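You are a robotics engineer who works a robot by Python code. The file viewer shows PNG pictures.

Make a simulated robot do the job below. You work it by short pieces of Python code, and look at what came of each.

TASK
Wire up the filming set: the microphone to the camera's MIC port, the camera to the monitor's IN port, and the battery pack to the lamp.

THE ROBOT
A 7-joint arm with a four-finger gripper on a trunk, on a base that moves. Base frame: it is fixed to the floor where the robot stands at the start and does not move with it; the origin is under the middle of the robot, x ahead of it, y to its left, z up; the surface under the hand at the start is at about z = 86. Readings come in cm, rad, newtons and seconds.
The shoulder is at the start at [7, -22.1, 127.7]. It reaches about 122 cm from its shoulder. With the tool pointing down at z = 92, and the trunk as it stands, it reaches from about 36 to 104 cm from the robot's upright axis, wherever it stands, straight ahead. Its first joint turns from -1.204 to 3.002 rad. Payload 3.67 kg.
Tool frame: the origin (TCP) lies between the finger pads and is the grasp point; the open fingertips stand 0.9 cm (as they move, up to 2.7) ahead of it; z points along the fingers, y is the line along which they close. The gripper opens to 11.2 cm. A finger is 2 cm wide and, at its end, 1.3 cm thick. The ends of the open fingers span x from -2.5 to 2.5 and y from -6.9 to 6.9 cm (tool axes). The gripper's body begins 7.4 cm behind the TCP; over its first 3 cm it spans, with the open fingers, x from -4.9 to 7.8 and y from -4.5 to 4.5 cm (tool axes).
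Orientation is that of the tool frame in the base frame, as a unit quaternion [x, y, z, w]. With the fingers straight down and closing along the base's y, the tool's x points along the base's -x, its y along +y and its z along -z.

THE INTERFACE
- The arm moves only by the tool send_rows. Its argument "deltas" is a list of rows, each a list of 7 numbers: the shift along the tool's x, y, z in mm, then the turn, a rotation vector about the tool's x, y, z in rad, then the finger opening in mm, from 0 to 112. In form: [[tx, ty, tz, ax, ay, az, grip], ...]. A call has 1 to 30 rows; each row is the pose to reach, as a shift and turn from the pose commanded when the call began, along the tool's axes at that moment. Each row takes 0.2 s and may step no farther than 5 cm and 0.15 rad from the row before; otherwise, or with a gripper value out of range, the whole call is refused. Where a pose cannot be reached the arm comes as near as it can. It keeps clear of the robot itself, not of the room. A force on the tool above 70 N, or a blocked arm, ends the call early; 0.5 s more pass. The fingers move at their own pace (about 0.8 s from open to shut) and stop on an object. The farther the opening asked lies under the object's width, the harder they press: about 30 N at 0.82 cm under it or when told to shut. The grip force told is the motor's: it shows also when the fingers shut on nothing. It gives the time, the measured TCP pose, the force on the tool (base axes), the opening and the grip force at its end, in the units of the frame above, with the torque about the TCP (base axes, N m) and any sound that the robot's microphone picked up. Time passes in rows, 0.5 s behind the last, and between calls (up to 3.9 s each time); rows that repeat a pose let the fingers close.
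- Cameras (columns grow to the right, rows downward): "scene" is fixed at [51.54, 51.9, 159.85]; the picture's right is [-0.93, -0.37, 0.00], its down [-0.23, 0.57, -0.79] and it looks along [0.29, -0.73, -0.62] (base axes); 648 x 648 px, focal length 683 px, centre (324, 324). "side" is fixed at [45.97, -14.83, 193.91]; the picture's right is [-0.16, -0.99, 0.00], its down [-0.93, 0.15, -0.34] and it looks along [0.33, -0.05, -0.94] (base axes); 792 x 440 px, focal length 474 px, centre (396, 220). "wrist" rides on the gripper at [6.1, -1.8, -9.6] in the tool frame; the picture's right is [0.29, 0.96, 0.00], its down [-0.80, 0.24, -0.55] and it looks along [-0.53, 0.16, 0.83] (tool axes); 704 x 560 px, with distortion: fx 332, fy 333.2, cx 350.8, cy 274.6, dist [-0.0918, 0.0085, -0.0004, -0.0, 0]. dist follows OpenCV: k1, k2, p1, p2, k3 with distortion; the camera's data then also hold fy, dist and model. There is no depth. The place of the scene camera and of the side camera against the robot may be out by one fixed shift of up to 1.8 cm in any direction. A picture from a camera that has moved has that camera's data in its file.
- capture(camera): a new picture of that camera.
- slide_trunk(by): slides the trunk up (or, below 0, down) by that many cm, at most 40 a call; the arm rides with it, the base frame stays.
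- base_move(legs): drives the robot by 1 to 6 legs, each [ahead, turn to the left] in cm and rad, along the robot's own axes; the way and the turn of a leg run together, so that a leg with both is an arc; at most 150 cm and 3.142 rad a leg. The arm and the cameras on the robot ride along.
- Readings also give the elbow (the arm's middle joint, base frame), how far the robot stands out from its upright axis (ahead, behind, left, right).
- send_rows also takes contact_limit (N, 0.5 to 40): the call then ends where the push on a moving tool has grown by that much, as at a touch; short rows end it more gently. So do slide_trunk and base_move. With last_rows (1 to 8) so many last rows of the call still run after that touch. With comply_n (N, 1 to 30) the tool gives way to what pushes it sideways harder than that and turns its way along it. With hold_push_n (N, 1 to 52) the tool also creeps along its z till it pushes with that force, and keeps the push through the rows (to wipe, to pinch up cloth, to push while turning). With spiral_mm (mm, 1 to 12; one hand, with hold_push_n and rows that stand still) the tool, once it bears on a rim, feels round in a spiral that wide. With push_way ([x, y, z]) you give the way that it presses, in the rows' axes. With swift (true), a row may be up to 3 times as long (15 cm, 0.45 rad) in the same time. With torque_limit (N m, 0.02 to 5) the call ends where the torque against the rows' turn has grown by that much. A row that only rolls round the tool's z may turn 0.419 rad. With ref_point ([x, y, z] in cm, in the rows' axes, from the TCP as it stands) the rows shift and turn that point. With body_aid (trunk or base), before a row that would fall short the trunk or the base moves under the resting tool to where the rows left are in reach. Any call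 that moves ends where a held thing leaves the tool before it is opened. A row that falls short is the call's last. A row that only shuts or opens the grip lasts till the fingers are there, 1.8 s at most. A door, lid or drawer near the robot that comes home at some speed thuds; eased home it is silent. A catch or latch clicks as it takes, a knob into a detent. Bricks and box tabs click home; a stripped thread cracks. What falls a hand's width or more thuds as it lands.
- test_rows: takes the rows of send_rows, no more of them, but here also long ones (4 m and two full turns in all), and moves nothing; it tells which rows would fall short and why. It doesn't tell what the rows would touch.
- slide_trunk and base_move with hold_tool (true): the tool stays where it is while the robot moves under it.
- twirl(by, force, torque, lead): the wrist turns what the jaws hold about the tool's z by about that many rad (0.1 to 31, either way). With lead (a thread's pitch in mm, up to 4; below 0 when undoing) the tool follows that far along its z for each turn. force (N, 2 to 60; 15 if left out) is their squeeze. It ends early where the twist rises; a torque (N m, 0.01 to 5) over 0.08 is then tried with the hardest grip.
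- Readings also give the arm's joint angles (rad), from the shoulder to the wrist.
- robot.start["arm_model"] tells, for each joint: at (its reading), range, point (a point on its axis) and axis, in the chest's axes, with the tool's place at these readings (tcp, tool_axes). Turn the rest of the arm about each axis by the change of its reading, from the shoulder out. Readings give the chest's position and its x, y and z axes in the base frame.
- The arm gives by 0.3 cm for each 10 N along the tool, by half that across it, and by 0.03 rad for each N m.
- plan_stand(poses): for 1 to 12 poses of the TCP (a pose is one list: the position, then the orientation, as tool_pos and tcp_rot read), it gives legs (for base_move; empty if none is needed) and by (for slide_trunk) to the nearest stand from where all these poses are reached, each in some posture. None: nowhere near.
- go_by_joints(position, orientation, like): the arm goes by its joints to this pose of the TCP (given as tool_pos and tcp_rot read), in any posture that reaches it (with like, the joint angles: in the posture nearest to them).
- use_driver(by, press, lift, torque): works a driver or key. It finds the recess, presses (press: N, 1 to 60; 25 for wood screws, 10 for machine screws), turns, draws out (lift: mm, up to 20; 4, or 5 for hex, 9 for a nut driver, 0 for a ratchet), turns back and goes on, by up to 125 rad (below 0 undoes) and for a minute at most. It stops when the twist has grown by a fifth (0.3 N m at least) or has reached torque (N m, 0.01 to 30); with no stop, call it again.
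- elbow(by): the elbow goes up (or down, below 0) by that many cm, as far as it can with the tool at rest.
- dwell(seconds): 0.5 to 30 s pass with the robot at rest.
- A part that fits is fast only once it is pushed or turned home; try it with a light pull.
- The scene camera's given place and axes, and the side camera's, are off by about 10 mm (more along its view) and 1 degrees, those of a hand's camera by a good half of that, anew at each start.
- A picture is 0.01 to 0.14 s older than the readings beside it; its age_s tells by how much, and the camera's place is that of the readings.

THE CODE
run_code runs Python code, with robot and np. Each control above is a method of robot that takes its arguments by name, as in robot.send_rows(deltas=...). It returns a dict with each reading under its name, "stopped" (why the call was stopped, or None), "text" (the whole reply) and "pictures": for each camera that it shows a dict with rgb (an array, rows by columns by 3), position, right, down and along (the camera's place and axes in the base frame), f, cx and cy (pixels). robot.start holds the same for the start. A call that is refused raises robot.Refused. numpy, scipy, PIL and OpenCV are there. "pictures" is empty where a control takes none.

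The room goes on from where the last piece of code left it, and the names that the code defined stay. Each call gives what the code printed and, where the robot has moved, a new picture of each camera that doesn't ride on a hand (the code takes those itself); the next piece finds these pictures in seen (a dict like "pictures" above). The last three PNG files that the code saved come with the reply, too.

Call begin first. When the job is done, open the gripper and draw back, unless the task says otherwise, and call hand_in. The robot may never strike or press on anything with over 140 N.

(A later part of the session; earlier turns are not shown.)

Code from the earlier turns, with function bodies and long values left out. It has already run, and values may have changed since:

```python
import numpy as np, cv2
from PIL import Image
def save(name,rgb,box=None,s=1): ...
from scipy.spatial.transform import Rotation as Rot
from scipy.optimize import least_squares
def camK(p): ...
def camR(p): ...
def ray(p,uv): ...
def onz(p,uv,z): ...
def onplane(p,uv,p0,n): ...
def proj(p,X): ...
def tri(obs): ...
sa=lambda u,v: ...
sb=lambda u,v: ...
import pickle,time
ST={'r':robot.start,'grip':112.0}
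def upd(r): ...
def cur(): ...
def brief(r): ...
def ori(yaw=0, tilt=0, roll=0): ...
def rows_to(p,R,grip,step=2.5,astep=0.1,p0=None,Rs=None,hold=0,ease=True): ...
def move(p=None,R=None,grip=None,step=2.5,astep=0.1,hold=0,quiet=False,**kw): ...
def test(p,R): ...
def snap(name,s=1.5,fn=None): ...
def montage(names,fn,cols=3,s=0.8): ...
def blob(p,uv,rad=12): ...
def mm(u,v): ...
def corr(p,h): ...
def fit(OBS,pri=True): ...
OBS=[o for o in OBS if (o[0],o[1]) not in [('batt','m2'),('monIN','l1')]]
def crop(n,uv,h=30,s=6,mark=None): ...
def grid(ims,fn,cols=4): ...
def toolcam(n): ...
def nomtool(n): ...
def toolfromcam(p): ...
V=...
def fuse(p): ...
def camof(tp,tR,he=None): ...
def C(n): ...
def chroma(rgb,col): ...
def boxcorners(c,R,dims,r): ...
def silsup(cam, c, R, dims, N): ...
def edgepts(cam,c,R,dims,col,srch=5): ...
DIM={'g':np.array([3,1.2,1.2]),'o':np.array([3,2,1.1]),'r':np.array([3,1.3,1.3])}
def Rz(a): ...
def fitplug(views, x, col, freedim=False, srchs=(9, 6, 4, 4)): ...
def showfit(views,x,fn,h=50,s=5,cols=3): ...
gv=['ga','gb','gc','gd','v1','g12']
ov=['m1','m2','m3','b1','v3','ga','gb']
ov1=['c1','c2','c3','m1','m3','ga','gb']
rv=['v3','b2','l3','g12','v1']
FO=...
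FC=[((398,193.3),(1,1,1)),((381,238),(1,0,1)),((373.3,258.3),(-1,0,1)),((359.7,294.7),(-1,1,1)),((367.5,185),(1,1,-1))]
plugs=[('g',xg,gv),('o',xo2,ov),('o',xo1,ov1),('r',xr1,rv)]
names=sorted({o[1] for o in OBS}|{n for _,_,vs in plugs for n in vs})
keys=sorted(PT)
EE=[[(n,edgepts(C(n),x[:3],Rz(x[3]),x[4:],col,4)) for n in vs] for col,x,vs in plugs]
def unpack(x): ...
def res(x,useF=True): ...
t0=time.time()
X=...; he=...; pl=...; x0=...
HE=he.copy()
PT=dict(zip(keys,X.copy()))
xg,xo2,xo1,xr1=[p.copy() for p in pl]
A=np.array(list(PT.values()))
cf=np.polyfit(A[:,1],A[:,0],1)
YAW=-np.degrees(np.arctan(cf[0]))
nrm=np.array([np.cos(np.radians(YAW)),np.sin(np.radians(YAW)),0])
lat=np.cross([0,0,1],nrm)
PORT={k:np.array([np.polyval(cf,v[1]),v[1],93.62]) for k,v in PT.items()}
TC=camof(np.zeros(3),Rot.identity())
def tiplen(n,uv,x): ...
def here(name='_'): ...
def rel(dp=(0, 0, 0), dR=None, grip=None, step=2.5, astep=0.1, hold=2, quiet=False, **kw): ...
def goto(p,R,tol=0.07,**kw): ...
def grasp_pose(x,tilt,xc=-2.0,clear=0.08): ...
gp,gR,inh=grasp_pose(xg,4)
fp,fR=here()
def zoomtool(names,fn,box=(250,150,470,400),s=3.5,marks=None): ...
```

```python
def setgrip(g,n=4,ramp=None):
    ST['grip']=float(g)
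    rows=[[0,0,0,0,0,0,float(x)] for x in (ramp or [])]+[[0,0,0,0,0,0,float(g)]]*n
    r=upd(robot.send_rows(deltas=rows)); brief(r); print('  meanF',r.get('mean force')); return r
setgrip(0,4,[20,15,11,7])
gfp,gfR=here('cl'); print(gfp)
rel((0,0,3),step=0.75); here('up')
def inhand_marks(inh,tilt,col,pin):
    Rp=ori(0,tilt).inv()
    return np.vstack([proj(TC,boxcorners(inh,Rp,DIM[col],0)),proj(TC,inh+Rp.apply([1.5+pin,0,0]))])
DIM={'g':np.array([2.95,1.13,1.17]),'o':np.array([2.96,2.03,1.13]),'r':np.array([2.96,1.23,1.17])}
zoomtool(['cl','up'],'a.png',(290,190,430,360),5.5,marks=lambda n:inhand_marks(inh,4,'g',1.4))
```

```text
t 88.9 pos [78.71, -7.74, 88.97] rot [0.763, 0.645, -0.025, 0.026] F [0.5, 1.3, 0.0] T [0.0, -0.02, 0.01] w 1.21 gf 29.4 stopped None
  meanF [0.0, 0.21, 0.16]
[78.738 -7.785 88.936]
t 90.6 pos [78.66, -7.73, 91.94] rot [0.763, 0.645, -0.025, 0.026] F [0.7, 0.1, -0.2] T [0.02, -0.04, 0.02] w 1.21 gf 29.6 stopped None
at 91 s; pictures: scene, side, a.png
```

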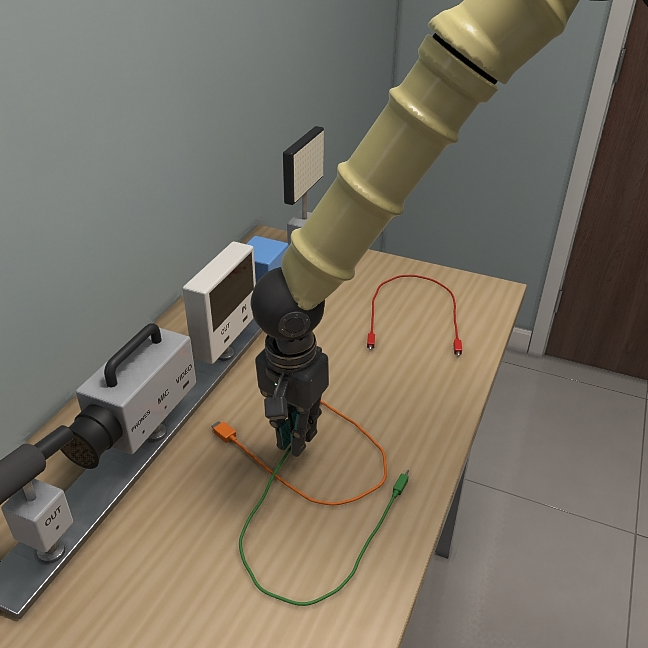

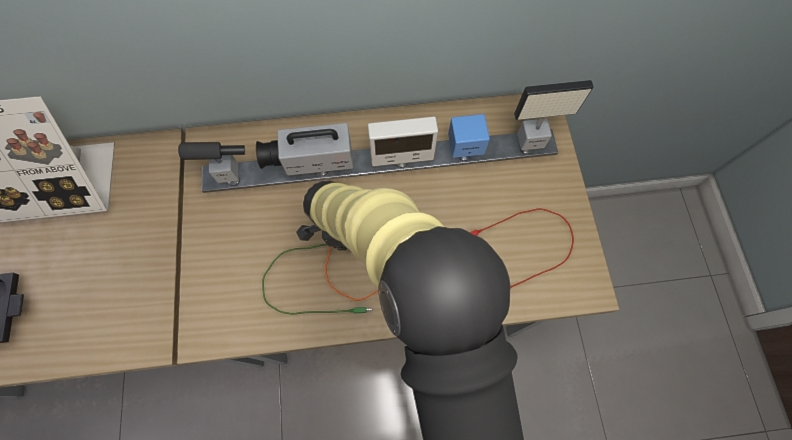

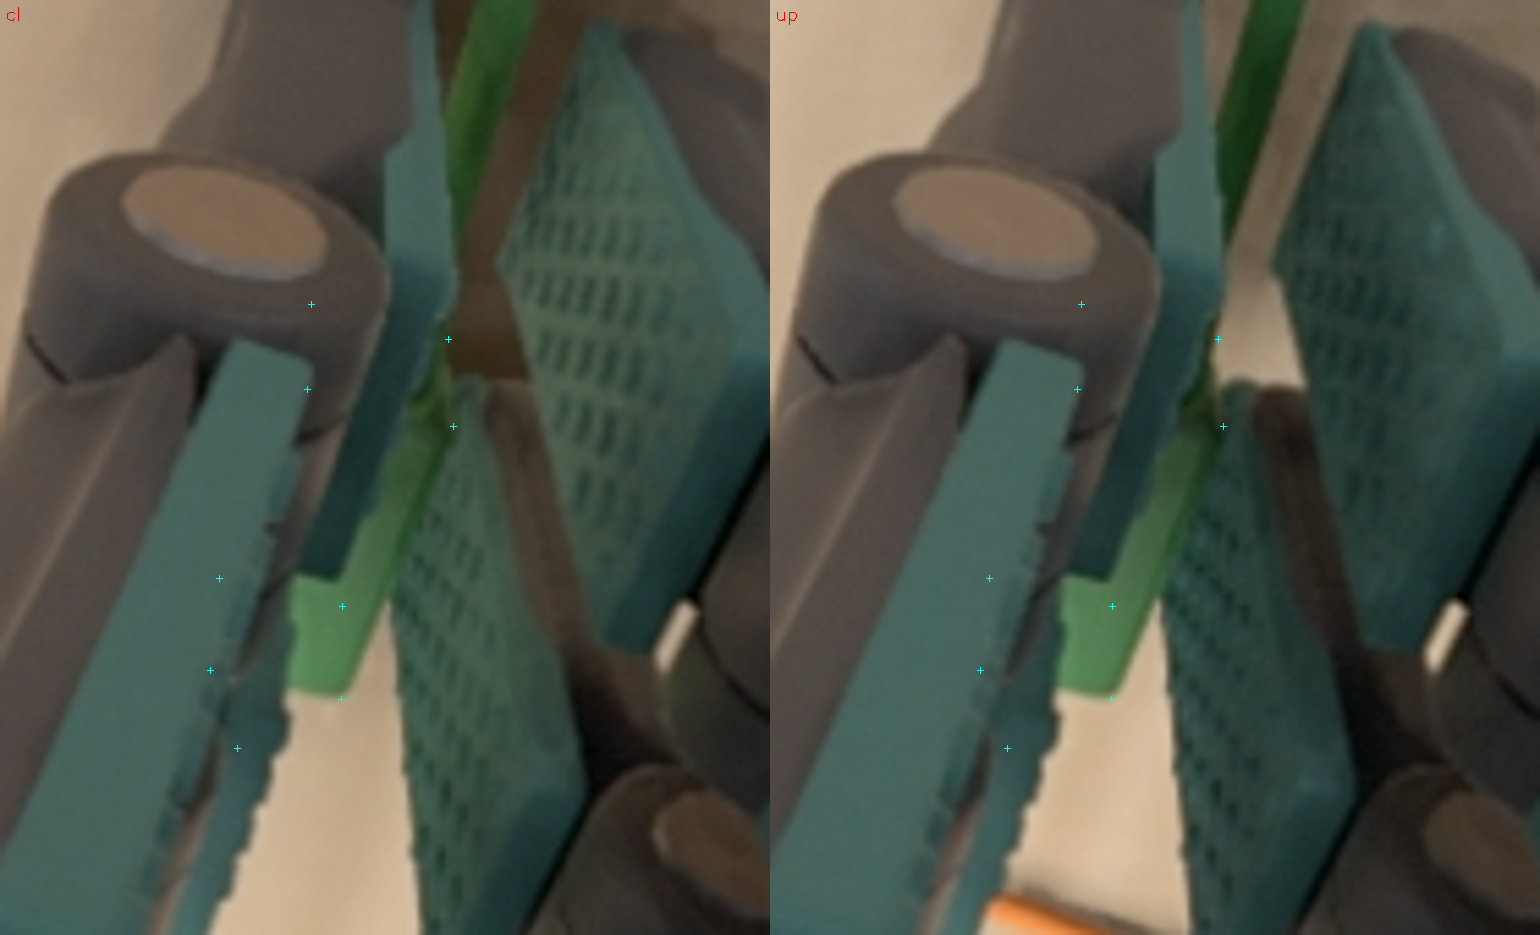

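```python
def ins_pose(port,inh,tilt,gap):
    # gap: distance of the plug body's face from the port face
    R=ori(YAW,tilt); c=PORT[port]-nrm*(gap+1.48)
    return c-R.apply(inh),R
inh=np.array([-2.0,0,2.37])
move((82,-6,96),ori(-70,4),step=1.2,astep=0.07)
move((86,3,96.5),ori(-30,4),step=1.2,astep=0.07)
p,R=ins_pose('micOUT',inh,4,4.4); print(p,test(p,R))
goto(p,R,step=1.2,astep=0.07)
print(ST['r']['text'])
snap('a',2)
```

```text
t 92.7 pos [82.07, -6.01, 96.17] rot [0.572, 0.82, -0.018, 0.028] F [-0.4, -0.5, -0.8] T [0.03, 0.03, 0.02] w 1.21 gf 29.5 stopped None
t 95.0 pos [86.1, 2.9, 96.4] rot [0.26, 0.965, -0.01, 0.032] F [0.9, 0.6, 0.3] T [0.0, 0.02, 0.01] w 1.21 gf 29.8 stopped None
[89.486 18.944 95.845] every row is in reach
at [89.502 18.939 95.763] err [-0.016  0.005  0.082] [ 0.237 -0.133  0.089] F [-0.06, 0.01, -0.22] w 1.21
time_s: 100.1
tool_pos: [89.46, 19.02, 95.78]
tcp_rot: [0.019, 0.999, -0.002, 0.034]
wrist_force: [0.1, 0.1, 0.6]
mean force: [-0.06, 0.01, -0.22]
torque: [0.01, 0.02, 0.04]
width: 1.21
grip_force: 30.0
joint angles: [1.845, -0.173, 0.726, 0.991, -0.826, -1.026, 0.892]
elbow: [57.0, -10.81, 138.58]
joints allow a turn about the tool's z of: [2.443, -4.014]
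trunk travel left (down, up): [-72.5, 11.5]
robot x, y, heading: [0.03, -0.26, -0.0]
stands out: [94.6, 28.0, 30.0, 30.0]
chest position: [-0.1, -0.15, 127.72]
chest axes: [[1.0, 0.0, 0.0], [0.0, 1.0, 0.0005], [0.0, -0.0005, 1.0]]
at 100 s; pictures: scene, side, a.png
```

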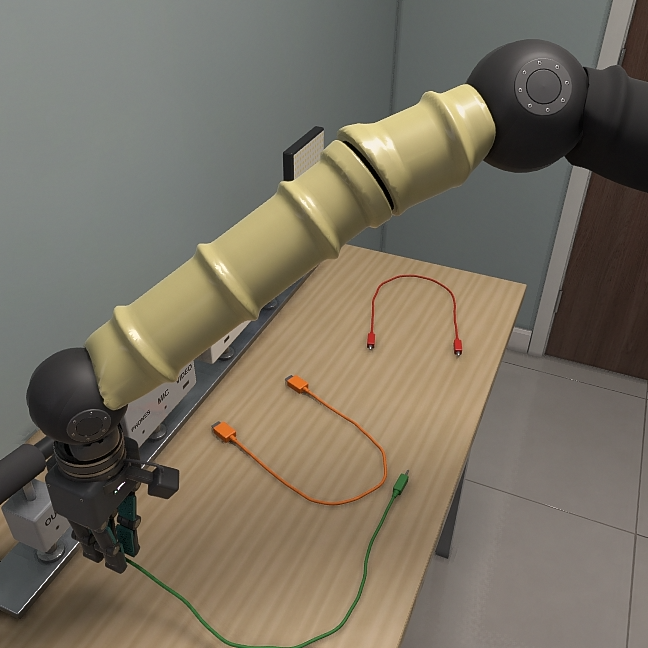

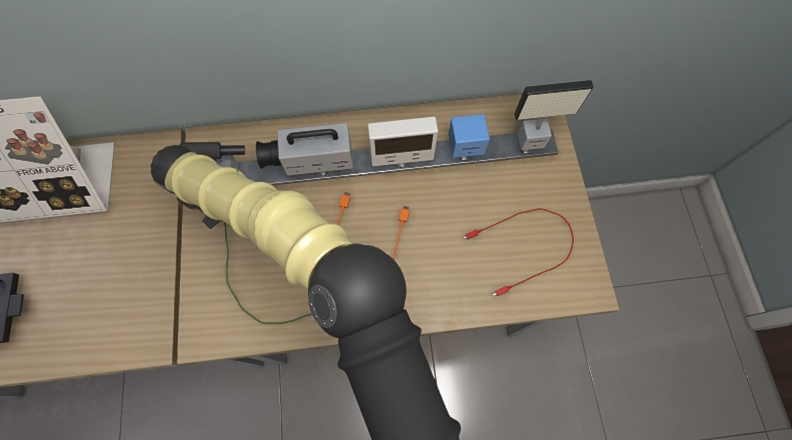

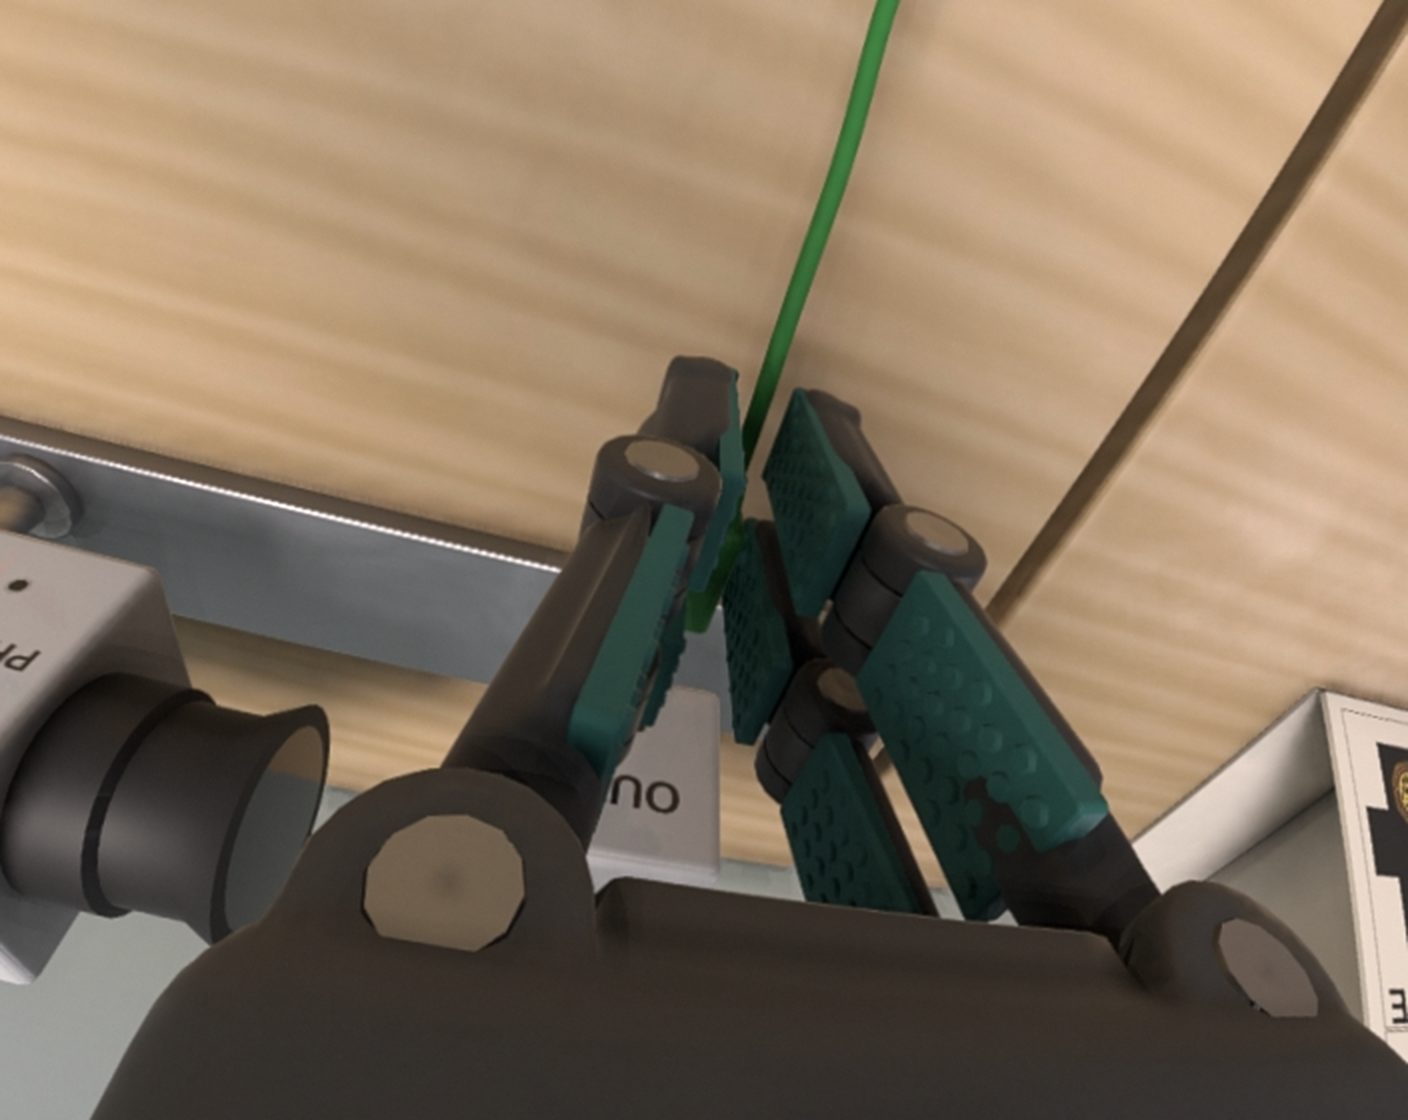

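```python
def plugstate(port,inh,tilt,name='_'):
    fp,fR=here(name); c=fp+fR.apply(inh); d=PORT[port]-c
    s=np.array([d@nrm-1.48,-(d@lat),-d[2]]); print('gap %.2f lat %.2f up %.2f'%tuple(s),'meanF',ST['r'].get('mean force'),'T',ST['r']['torque']); return s
p,R=ins_pose('micOUT',inh,4,2.2)
goto(p-lat*0.9,R,step=1)
here('chk'); uv=proj(C('chk'),PORT['micOUT']); b=blob(V['chk'],uv,8); print(uv,b, onplane(C('chk'),b[0],PORT['micOUT'],nrm)-PORT['micOUT'])
zoomtool(['chk'],'a.png',(280,250,420,420),5,marks=lambda n:uv)
```

```text
at [91.801 17.962 95.817] err [-0.149  0.002  0.028] [ 0.019  0.346 -0.301] F [-0.23, 0.01, 0.18] w 1.21
[346.049 337.354] (array([344.313, 338.599]), np.float64(40.01044776119403)) [-0.003 -0.09   0.108]
at 103 s; pictures: scene, side, a.png
```

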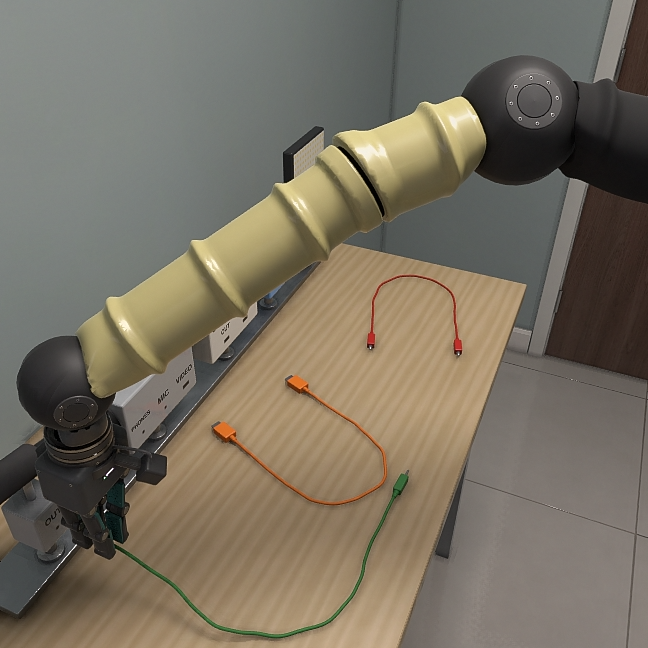

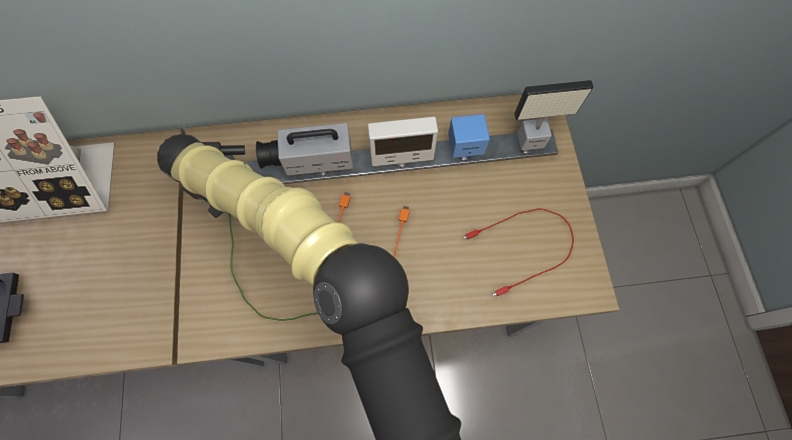

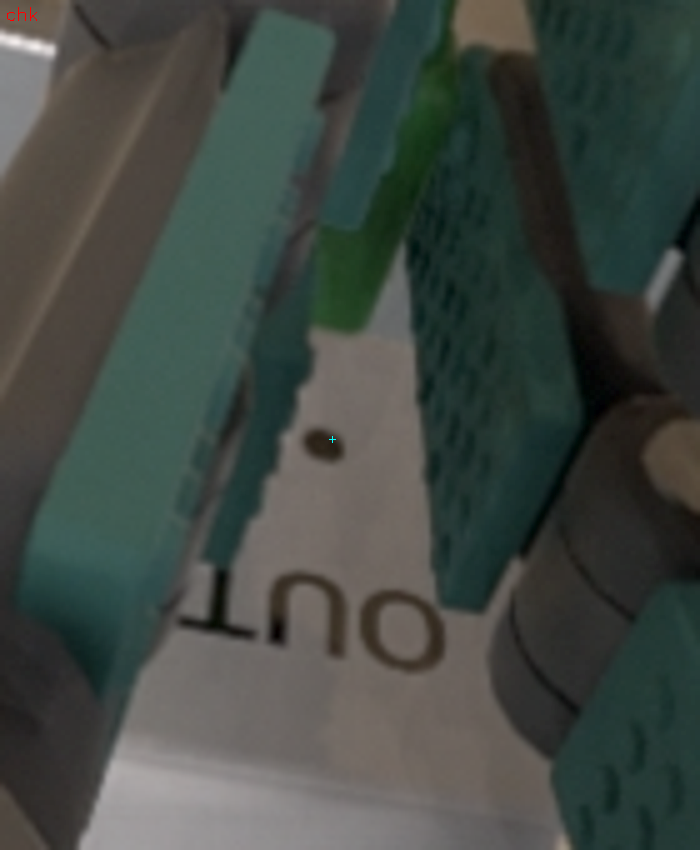

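```python
rel(lat*0.83+[0,0,0.08],step=0.5); s=plugstate('micOUT',inh,4)
r=rel(nrm*(s[0]+0.1),step=0.1,contact_limit=4); s=plugstate('micOUT',inh,4,'i1')
print(r['text'])
zoomtool(['i1'],'a.png',(280,250,420,420),5)
```

```text
t 103.8 pos [91.72, 18.87, 95.75] rot [0.016, 0.999, -0.001, 0.038] F [0.5, -0.3, 0.1] T [0.04, -0.04, 0.02] w 1.21 gf 29.5 stopped None
gap 2.15 lat -0.01 up -0.03 meanF [-0.2, 0.04, -0.09] T [0.04, -0.04, 0.02]
t 107.3 pos [92.96, 18.58, 95.73] rot [0.015, 0.999, 0.0, 0.038] F [2.4, 0.1, -0.6] T [0.04, -0.04, 0.05] w 1.21 gf 29.9 stopped stopped in row 15: the force on the tool changed by as much as was asked; the commanded pose now lies on the row's line, as far along as the tool got
gap 0.95 lat -0.19 up -0.10 meanF None T [0.04, -0.04, 0.05]
time_s: 107.3
tool_pos: [92.96, 18.58, 95.73]
tcp_rot: [0.015, 0.999, 0.0, 0.038]
wrist_force: [2.4, 0.1, -0.6]
torque: [0.04, -0.04, 0.05]
width: 1.21
grip_force: 29.9
joint angles: [1.789, -0.187, 0.74, 0.853, -0.829, -1.079, 0.813]
elbow: [56.97, -9.93, 135.88]
joints allow a turn about the tool's z of: [2.443, -3.84]
trunk travel left (down, up): [-72.3, 11.7]
robot x, y, heading: [0.03, -0.26, -0.0]
stands out: [97.7, 28.0, 30.0, 30.0]
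chest position: [0.07, -0.08, 127.63]
chest axes: [[1.0, 0.0, -0.0003], [0.0, 1.0, 0.0], [0.0003, 0.0, 1.0]]
stopped in row 15: the force on the tool changed by as much as was asked; the commanded pose now lies on the row's line, as far along as the tool got
at 107 s; pictures: scene, side, a.png
```

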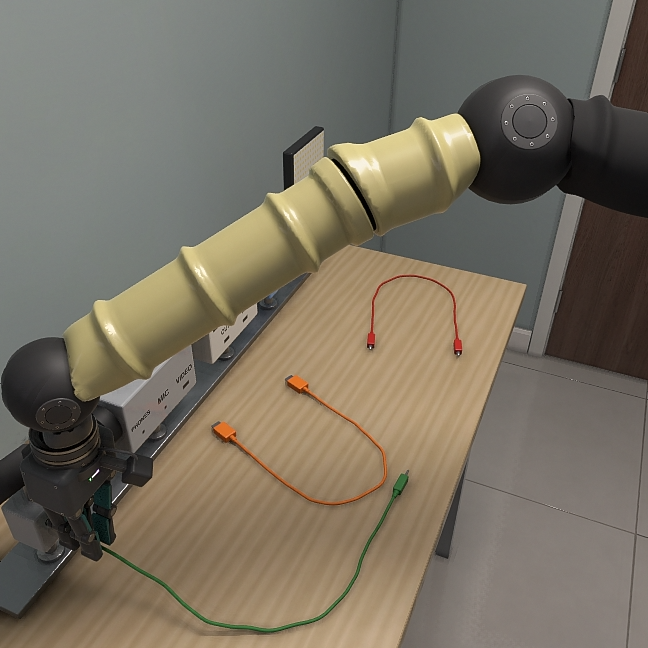

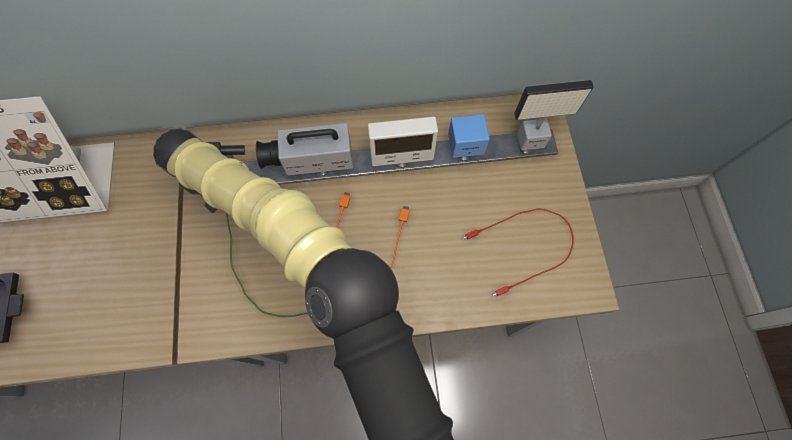

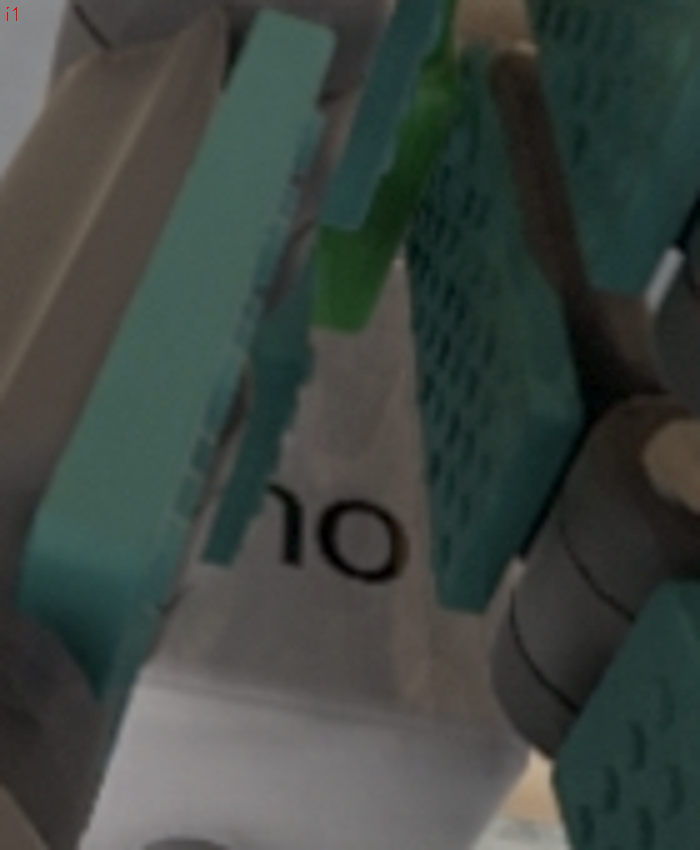

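```python
def sound(r): return [l for l in r['text'].split('\n') if any(k in l.lower() for k in('sound','click','thud','hear','crack'))]
r=upd(robot.dwell(seconds=1)); print(r.get('mean force'),r['wrist_force'])
for i in range(8):
    r=rel(nrm*0.2,step=0.1,hold=4,quiet=True); s=plugstate('micOUT',inh,4,'i2'); print(sound(r))
    if -np.array(r['mean force'])@nrm>14: break
zoomtool(['i1','i2'],'a.png',(280,250,420,420),5)
```

```text
[1.82, 0.75, 0.71] [1.7, 0.6, 0.5]
gap 0.94 lat -0.18 up -0.10 meanF [-2.33, -0.84, -0.21] T [-0.03, 0.09, -0.08]
[]
gap 0.71 lat -0.10 up 0.01 meanF [-3.57, -0.57, 0.25] T [-0.01, 0.07, -0.06]
[]
gap 0.66 lat -0.05 up -0.02 meanF [-5.59, -0.54, -0.54] T [-0.04, 0.18, -0.06]
[]
gap 0.57 lat -0.09 up -0.02 meanF [-8.21, -2.11, -0.45] T [-0.06, 0.21, -0.07]
[]
gap 0.34 lat -0.10 up 0.02 meanF [-7.92, -2.86, -0.73] T [-0.08, 0.21, -0.17]
[]
gap 0.10 lat -0.09 up 0.00 meanF [-9.01, -3.53, -1.3] T [-0.09, 0.29, -0.2]
['heard: snap']
gap -0.01 lat -0.10 up -0.05 meanF [-9.88, -2.97, -1.1] T [-0.08, 0.23, -0.1]
[]
gap 0.05 lat -0.08 up -0.01 meanF [-15.19, -3.95, -0.53] T [-0.09, 0.29, -0.17]
[]
at 119 s; pictures: scene, side, a.png
```

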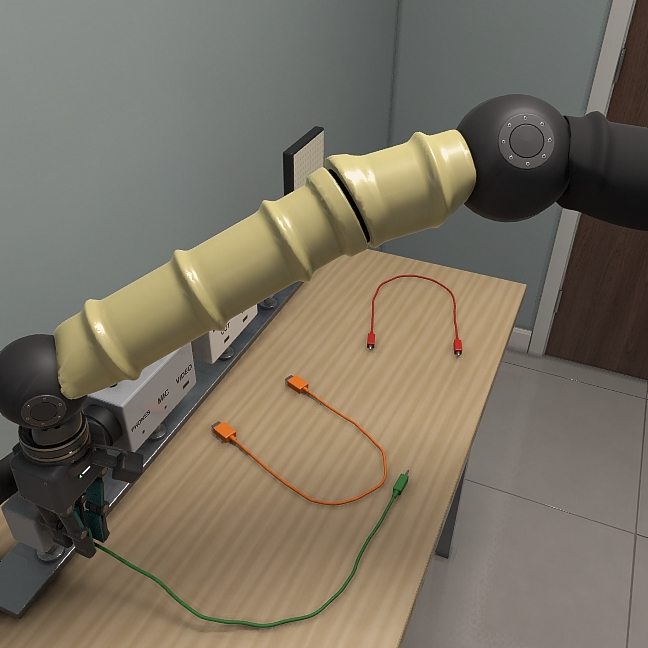

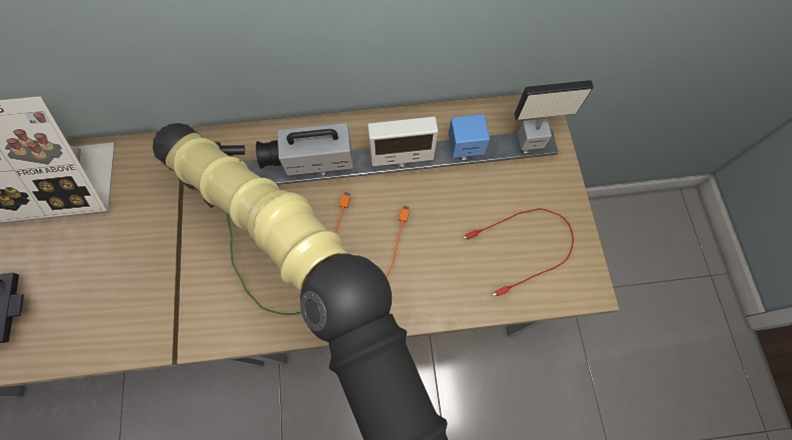

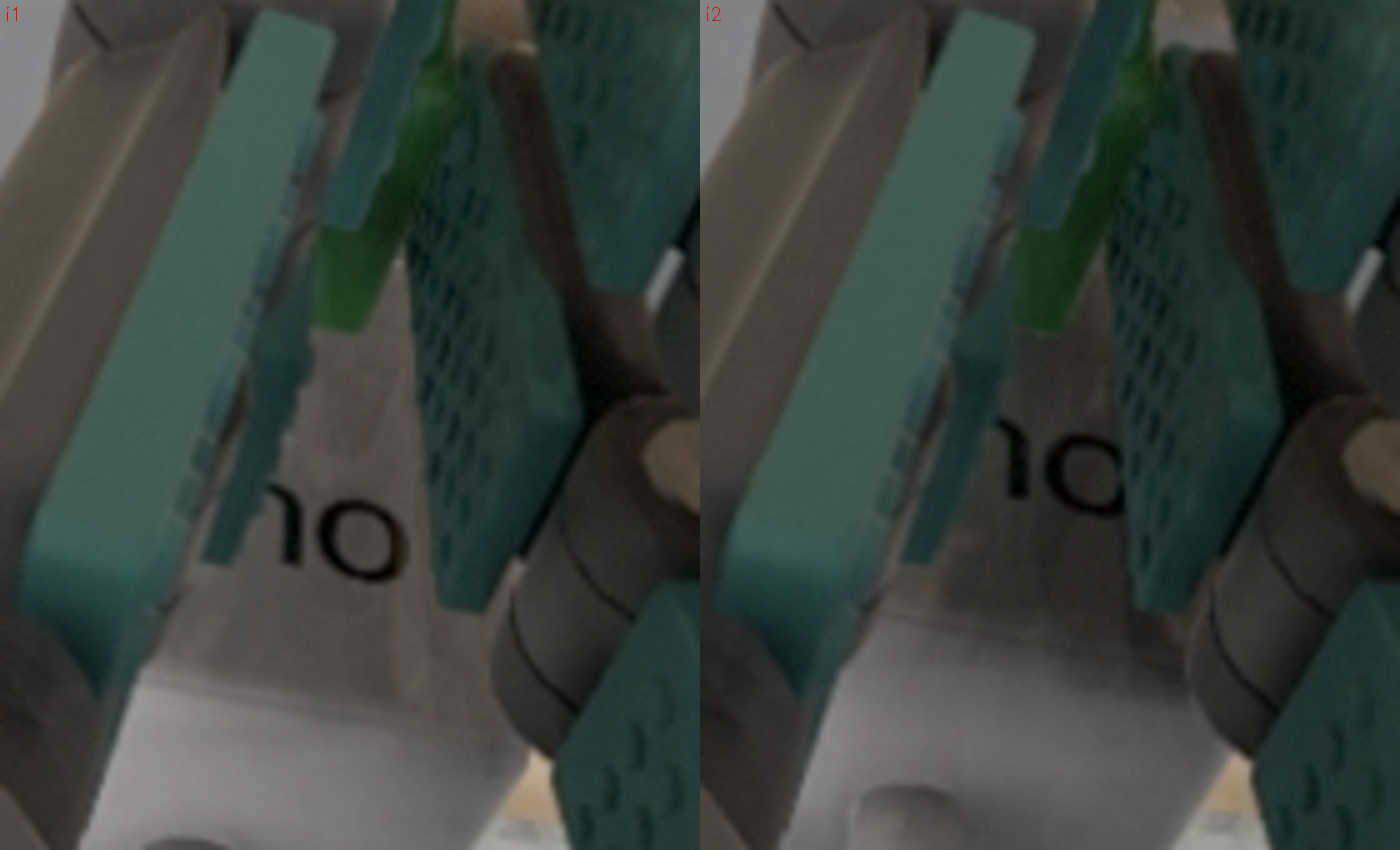

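```python
def unload(port,inh,tilt,pull=2.0,k=35.):
    for i in range(5):
        F=np.array(ST['r']['mean force']); e=F-pull*nrm
        if np.linalg.norm(e)<1.2: break
        d=e/k*0.8; d[2]=e[2]/k*0.8
        d*=min(1,0.3/np.linalg.norm(d))
        r=rel(d,step=0.1,hold=5,quiet=True); plugstate(port,inh,tilt)
        if sound(r): print(sound(r))
unload('micOUT',inh,4)
```

```text
gap 0.04 lat -0.10 up -0.07 meanF [-9.5, -2.82, -0.84] T [-0.07, 0.24, -0.11]
gap 0.04 lat -0.15 up -0.04 meanF [-1.53, 1.96, -1.45] T [0.06, 0.17, 0.1]
gap 0.01 lat -0.14 up -0.06 meanF [-1.3, 1.28, -2.0] T [0.03, 0.16, 0.0]
gap 0.05 lat -0.11 up -0.06 meanF [1.83, 1.53, 0.13] T [0.04, -0.04, 0.06]
gap 0.05 lat -0.11 up -0.06 meanF [2.15, 1.69, 0.27] T [0.0, -0.03, 0.09]
at 126 s; pictures: scene, side
```

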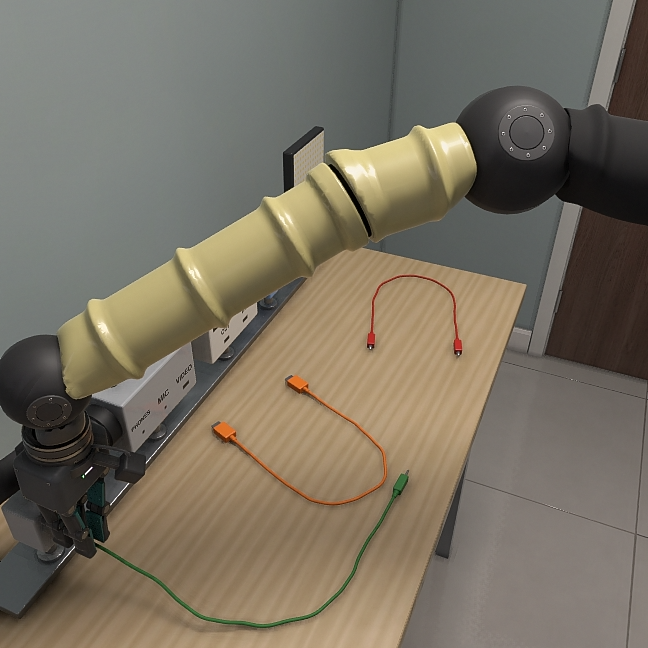

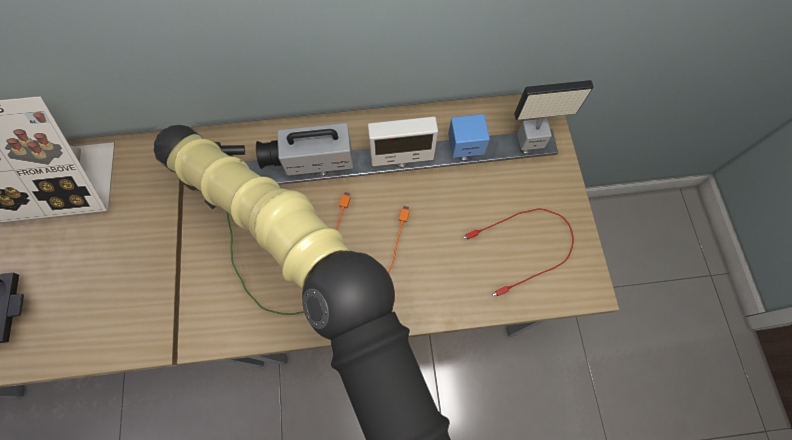

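```python
setgrip(30,3,[8,12,16,22]); here('o1')
rel(-nrm*1.5+[0,0,2.5],step=0.7); here('o2')
rel(-nrm*4+[0,0,1.5],grip=60,step=1.2)
move((87,14,99),ori(30,15),grip=112,hold=2); here('o3')
zoomtool(['o1','o2','o3'],'a.png',(270,200,450,420),3.5)
move((66,-5,96),ori(-60,0),hold=2); move((65,-6,94),ori(-95,0),hold=3); here('g2a'); snap('_',1.5,'b.png')
```

```text
t 128.4 pos [93.82, 18.56, 95.86] rot [0.014, 0.999, 0.001, 0.038] F [0.9, -0.1, -0.4] T [-0.01, 0.02, 0.0] w 3.04 gf 0.0 stopped None
  meanF [0.29, 0.2, -0.04]
t 129.9 pos [92.25, 18.68, 98.3] rot [0.014, 0.999, 0.002, 0.038] F [0.1, 0.2, 0.1] T [0.01, 0.0, 0.01] w 3.04 gf 0.1 stopped None
t 131.4 pos [88.2, 18.83, 99.81] rot [0.015, 0.999, 0.002, 0.038] F [-0.4, 0.0, -0.4] T [-0.01, -0.02, -0.01] w 6.03 gf 0.0 stopped None
t 133.2 pos [87.15, 14.17, 98.93] rot [-0.257, 0.958, 0.034, 0.125] F [0.3, -0.6, -0.2] T [-0.01, -0.03, -0.02] w 11.2 gf 0.1 stopped None
t 137.4 pos [65.86, -5.12, 96.02] rot [0.501, 0.865, 0.0, 0.001] F [0.4, -0.2, -0.1] T [0.03, 0.03, 0.02] w 11.2 gf 0.1 stopped None
t 139.4 pos [64.89, -5.94, 94.11] rot [0.736, 0.677, -0.001, -0.002] F [-0.2, -0.4, 0.7] T [0.02, -0.01, -0.01] w 11.2 gf 0.0 stopped None
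at 139 s; pictures: scene, side, a.png, b.png
```

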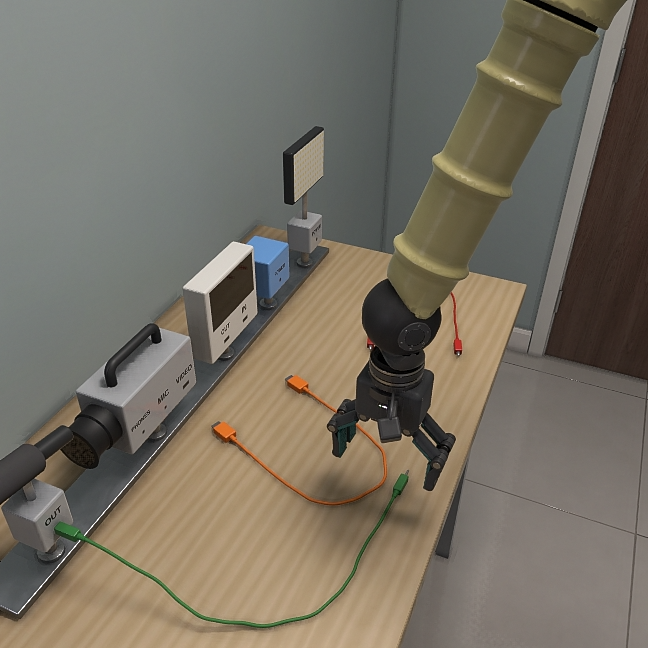

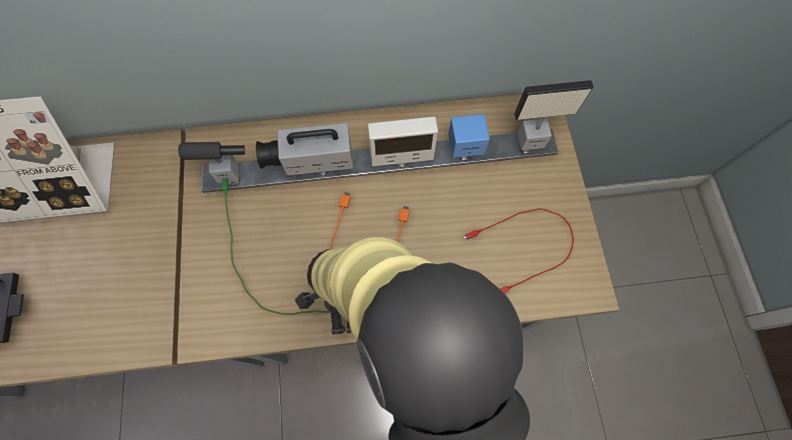

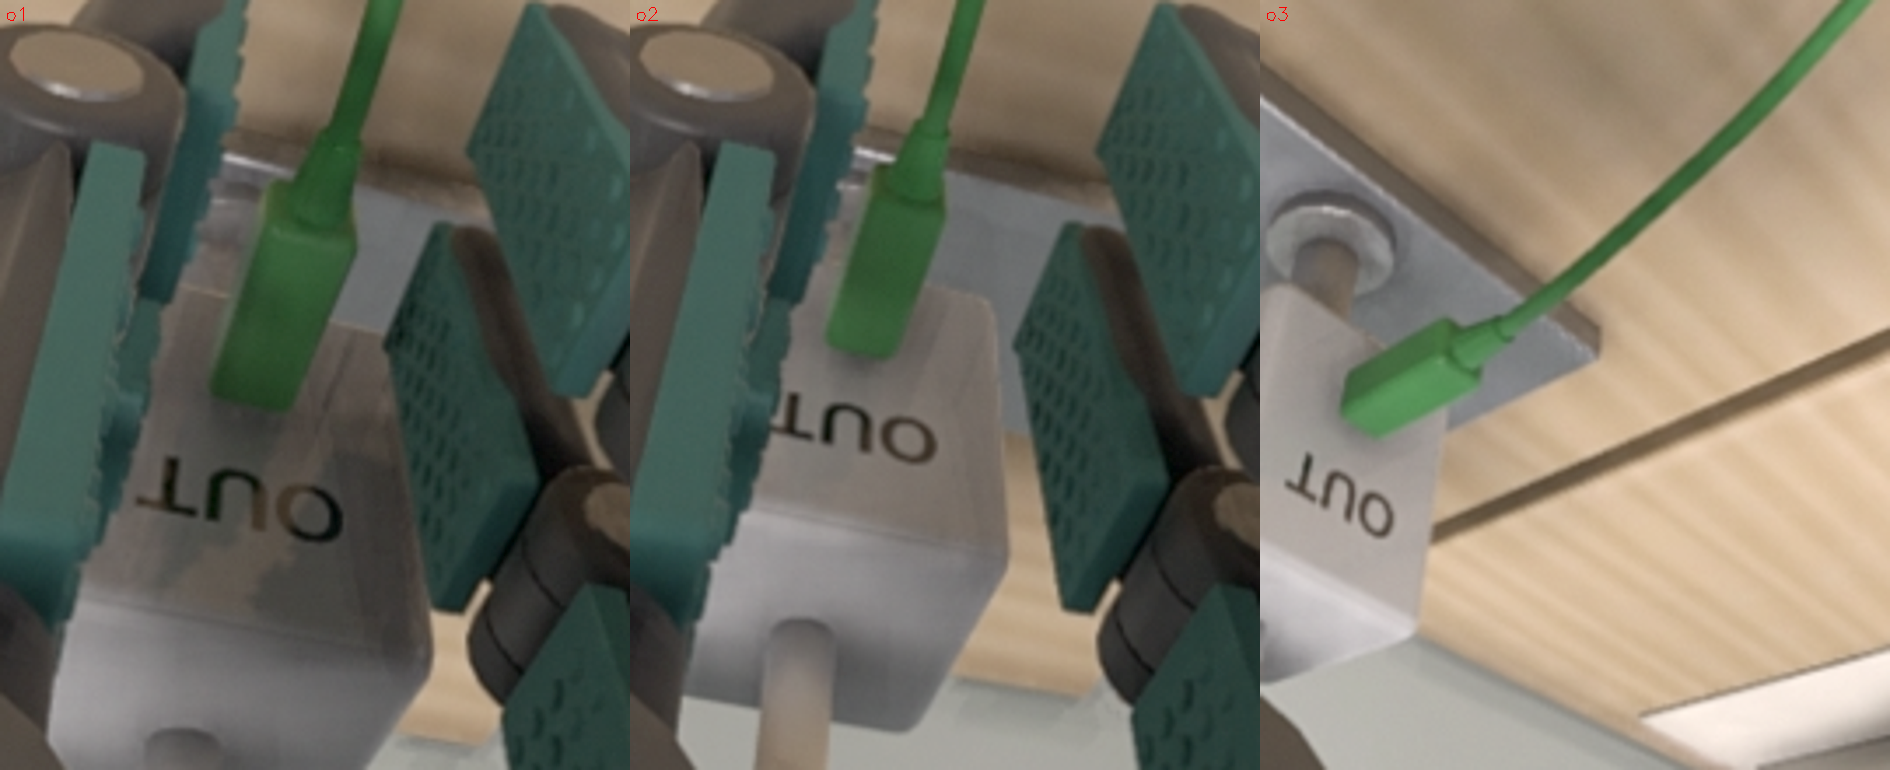

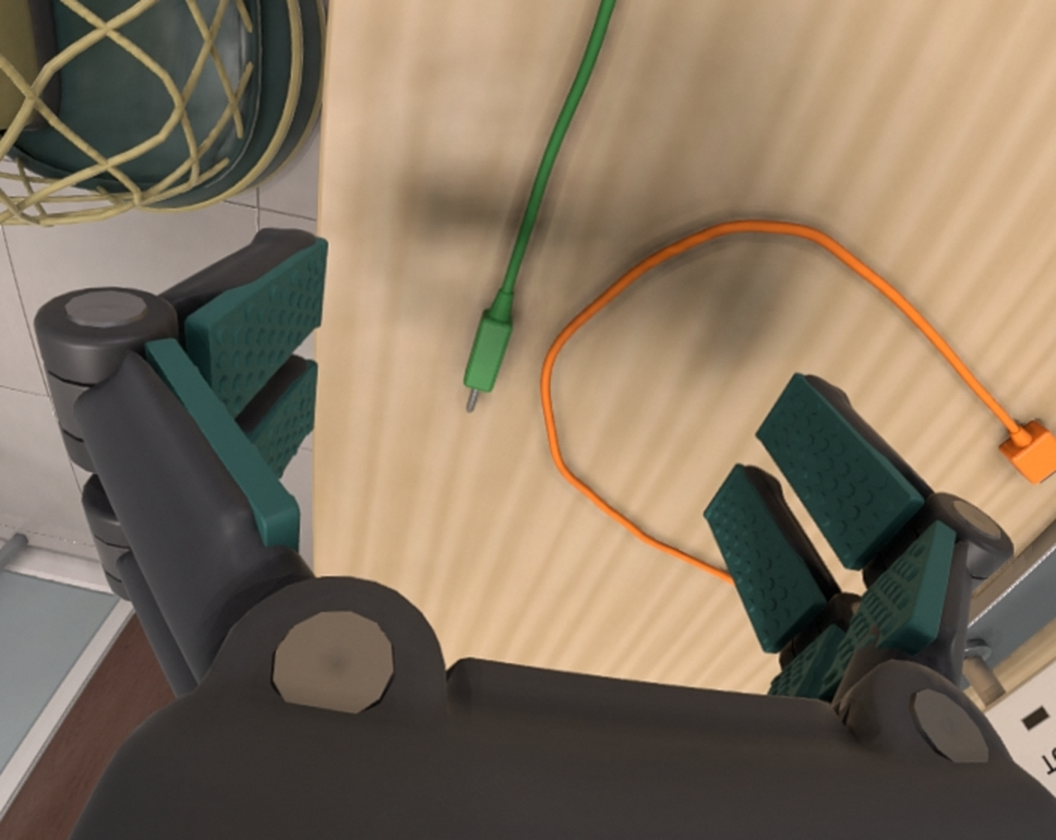

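```python
ZT=86.13
move((64,-8,92),ori(-97,0),hold=3); here('g2b')
c=onz(C('g2a'),(488/1.5,350/1.5),86.9); print(c)
x2,E=fitplug(['g2a','g2b'],[c[0],c[1],86.72,-97],'g'); showfit(['g2a','g2b'],x2,'a.png',cols=2)
gp,gR,inh=grasp_pose(x2,4); print(gp,inh)
goto(gp+[0,0,2.2],gR,grip=23); here('pre')
zoomtool(['pre'],'b.png',marks=lambda n:proj(C(n),boxcorners(x2[:3],Rz(x2[3]),x2[4:],0)))
```

```text
t 140.5 pos [64.17, -8.1, 91.98] rot [0.751, 0.661, -0.003, 0.002] F [0.9, 0.3, 0.1] T [-0.03, -0.05, -0.01] w 11.2 gf 0.1 stopped None
[63.53  -8.106 86.9  ]
fit [ 63.488  -8.314  86.715 -96.951   2.95    1.13    1.17 ] rms 0.46 [37, 42]
[63.75  -6.169 88.958] [-2.     0.     2.383]
at [63.803 -6.131 91.122] err [-0.053 -0.038  0.036] [ 0.153  0.094 -0.048] F [0.07, -0.01, 0.21] w 2.31
at 143 s; pictures: scene, side, a.png, b.png
```

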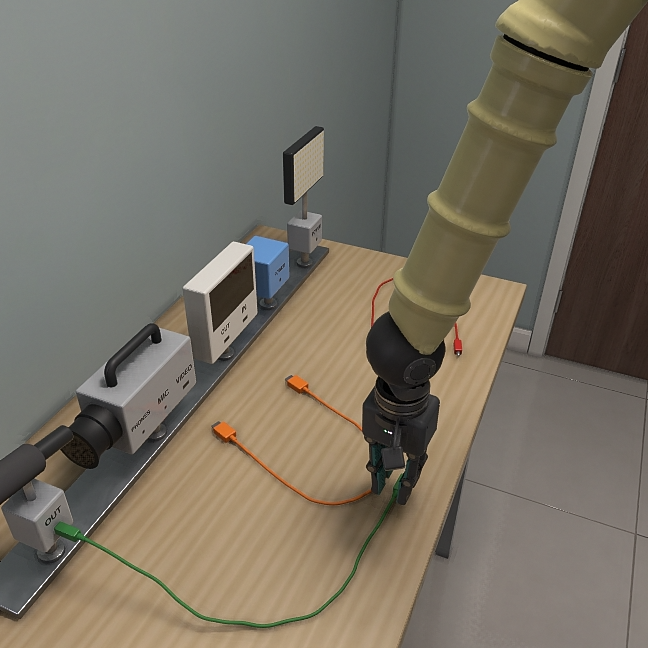

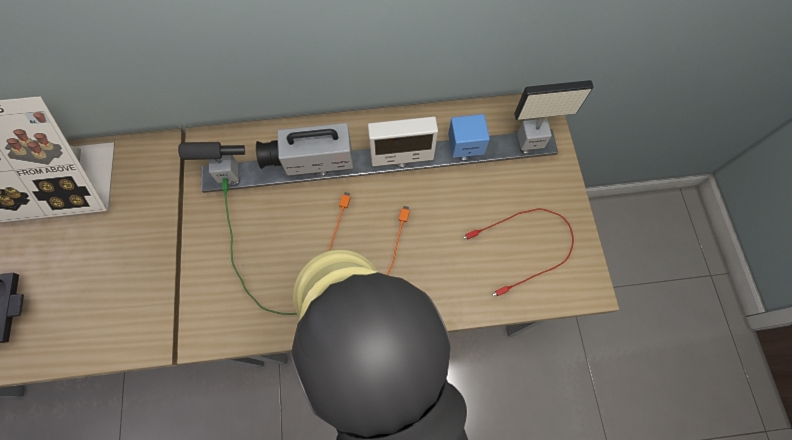

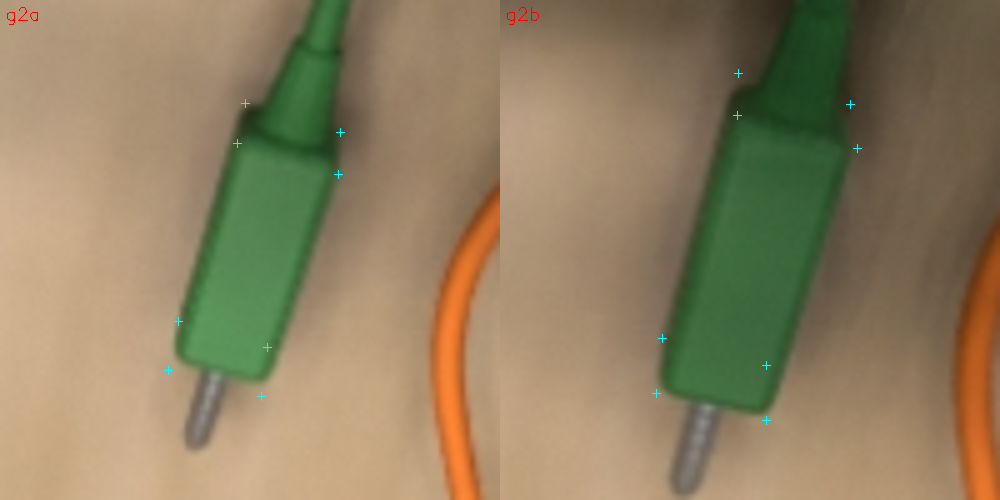

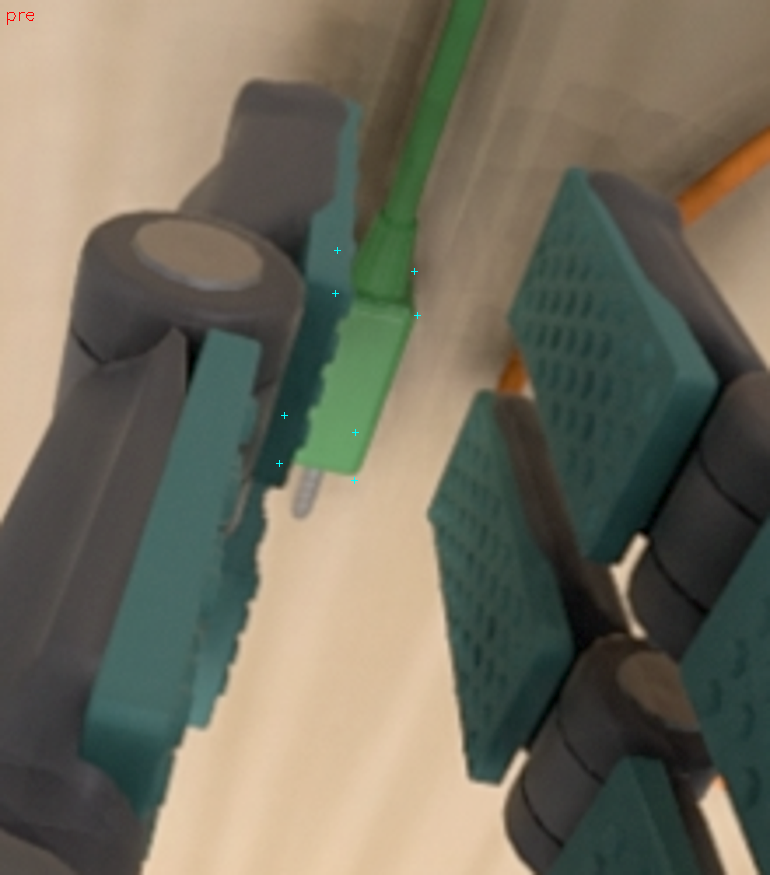

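```python
for uv in [(547,380),(560,335),(600,300),(552,440)]:
    print(gR.inv().apply(onz(C('g2a'),np.array(uv)/1.5,86.35)-gp))
def pick(gp,gR,inh,tilt,col,pin,ramp):
    fp,fR=here(); rel((gp-fp)*[1,1,0]+[0,0,gp[2]+0.9-fp[2]],step=0.6,hold=1,contact_limit=4)
    fp,fR=here(); r=rel(gp-fp,step=0.25,contact_limit=4)
    if r['stopped']: return None
    print(here('pre2')[0],gp)
    setgrip(0,4,ramp); g=here('cl'); print(g[0])
    rel((0,0,3),step=0.75); here('up')
    zoomtool(['pre2','cl','up'],'a.png',(290,190,430,360),4.5,marks=lambda n:inhand_marks(inh,tilt,col,pin))
    return g
g=pick(gp,gR,inh,4,'g',1.4,[18,14,10,6])
```

```text
[-2.563  2.697  2.793]
[-0.553  2.498  2.653]
[1.232 3.404 2.528]
[-5.308  3.927  2.985]
t 144.5 pos [63.7, -6.1, 89.8] rot [0.748, 0.663, -0.027, 0.023] F [1.0, -0.5, 0.4] T [0.01, -0.01, 0.0] w 2.31 gf 0.0 stopped None
t 145.8 pos [63.81, -6.15, 88.94] rot [0.748, 0.663, -0.026, 0.024] F [-0.8, -0.4, -0.7] T [0.0, 0.05, 0.03] w 2.31 gf 0.1 stopped None
[63.88  -6.131 88.93 ] [63.75  -6.169 88.958]
t 148.4 pos [63.85, -6.13, 88.94] rot [0.748, 0.663, -0.027, 0.023] F [-0.2, 0.4, -0.8] T [0.02, 0.0, 0.0] w 1.22 gf 30.1 stopped None
  meanF [-0.07, 0.06, -0.06]
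[63.92  -6.117 88.926]
t 149.7 pos [63.73, -6.07, 91.79] rot [0.748, 0.663, -0.027, 0.023] F [0.3, 0.7, 0.3] T [-0.01, 0.01, -0.01] w 1.22 gf 29.5 stopped None
at 150 s; pictures: scene, side, a.png
```

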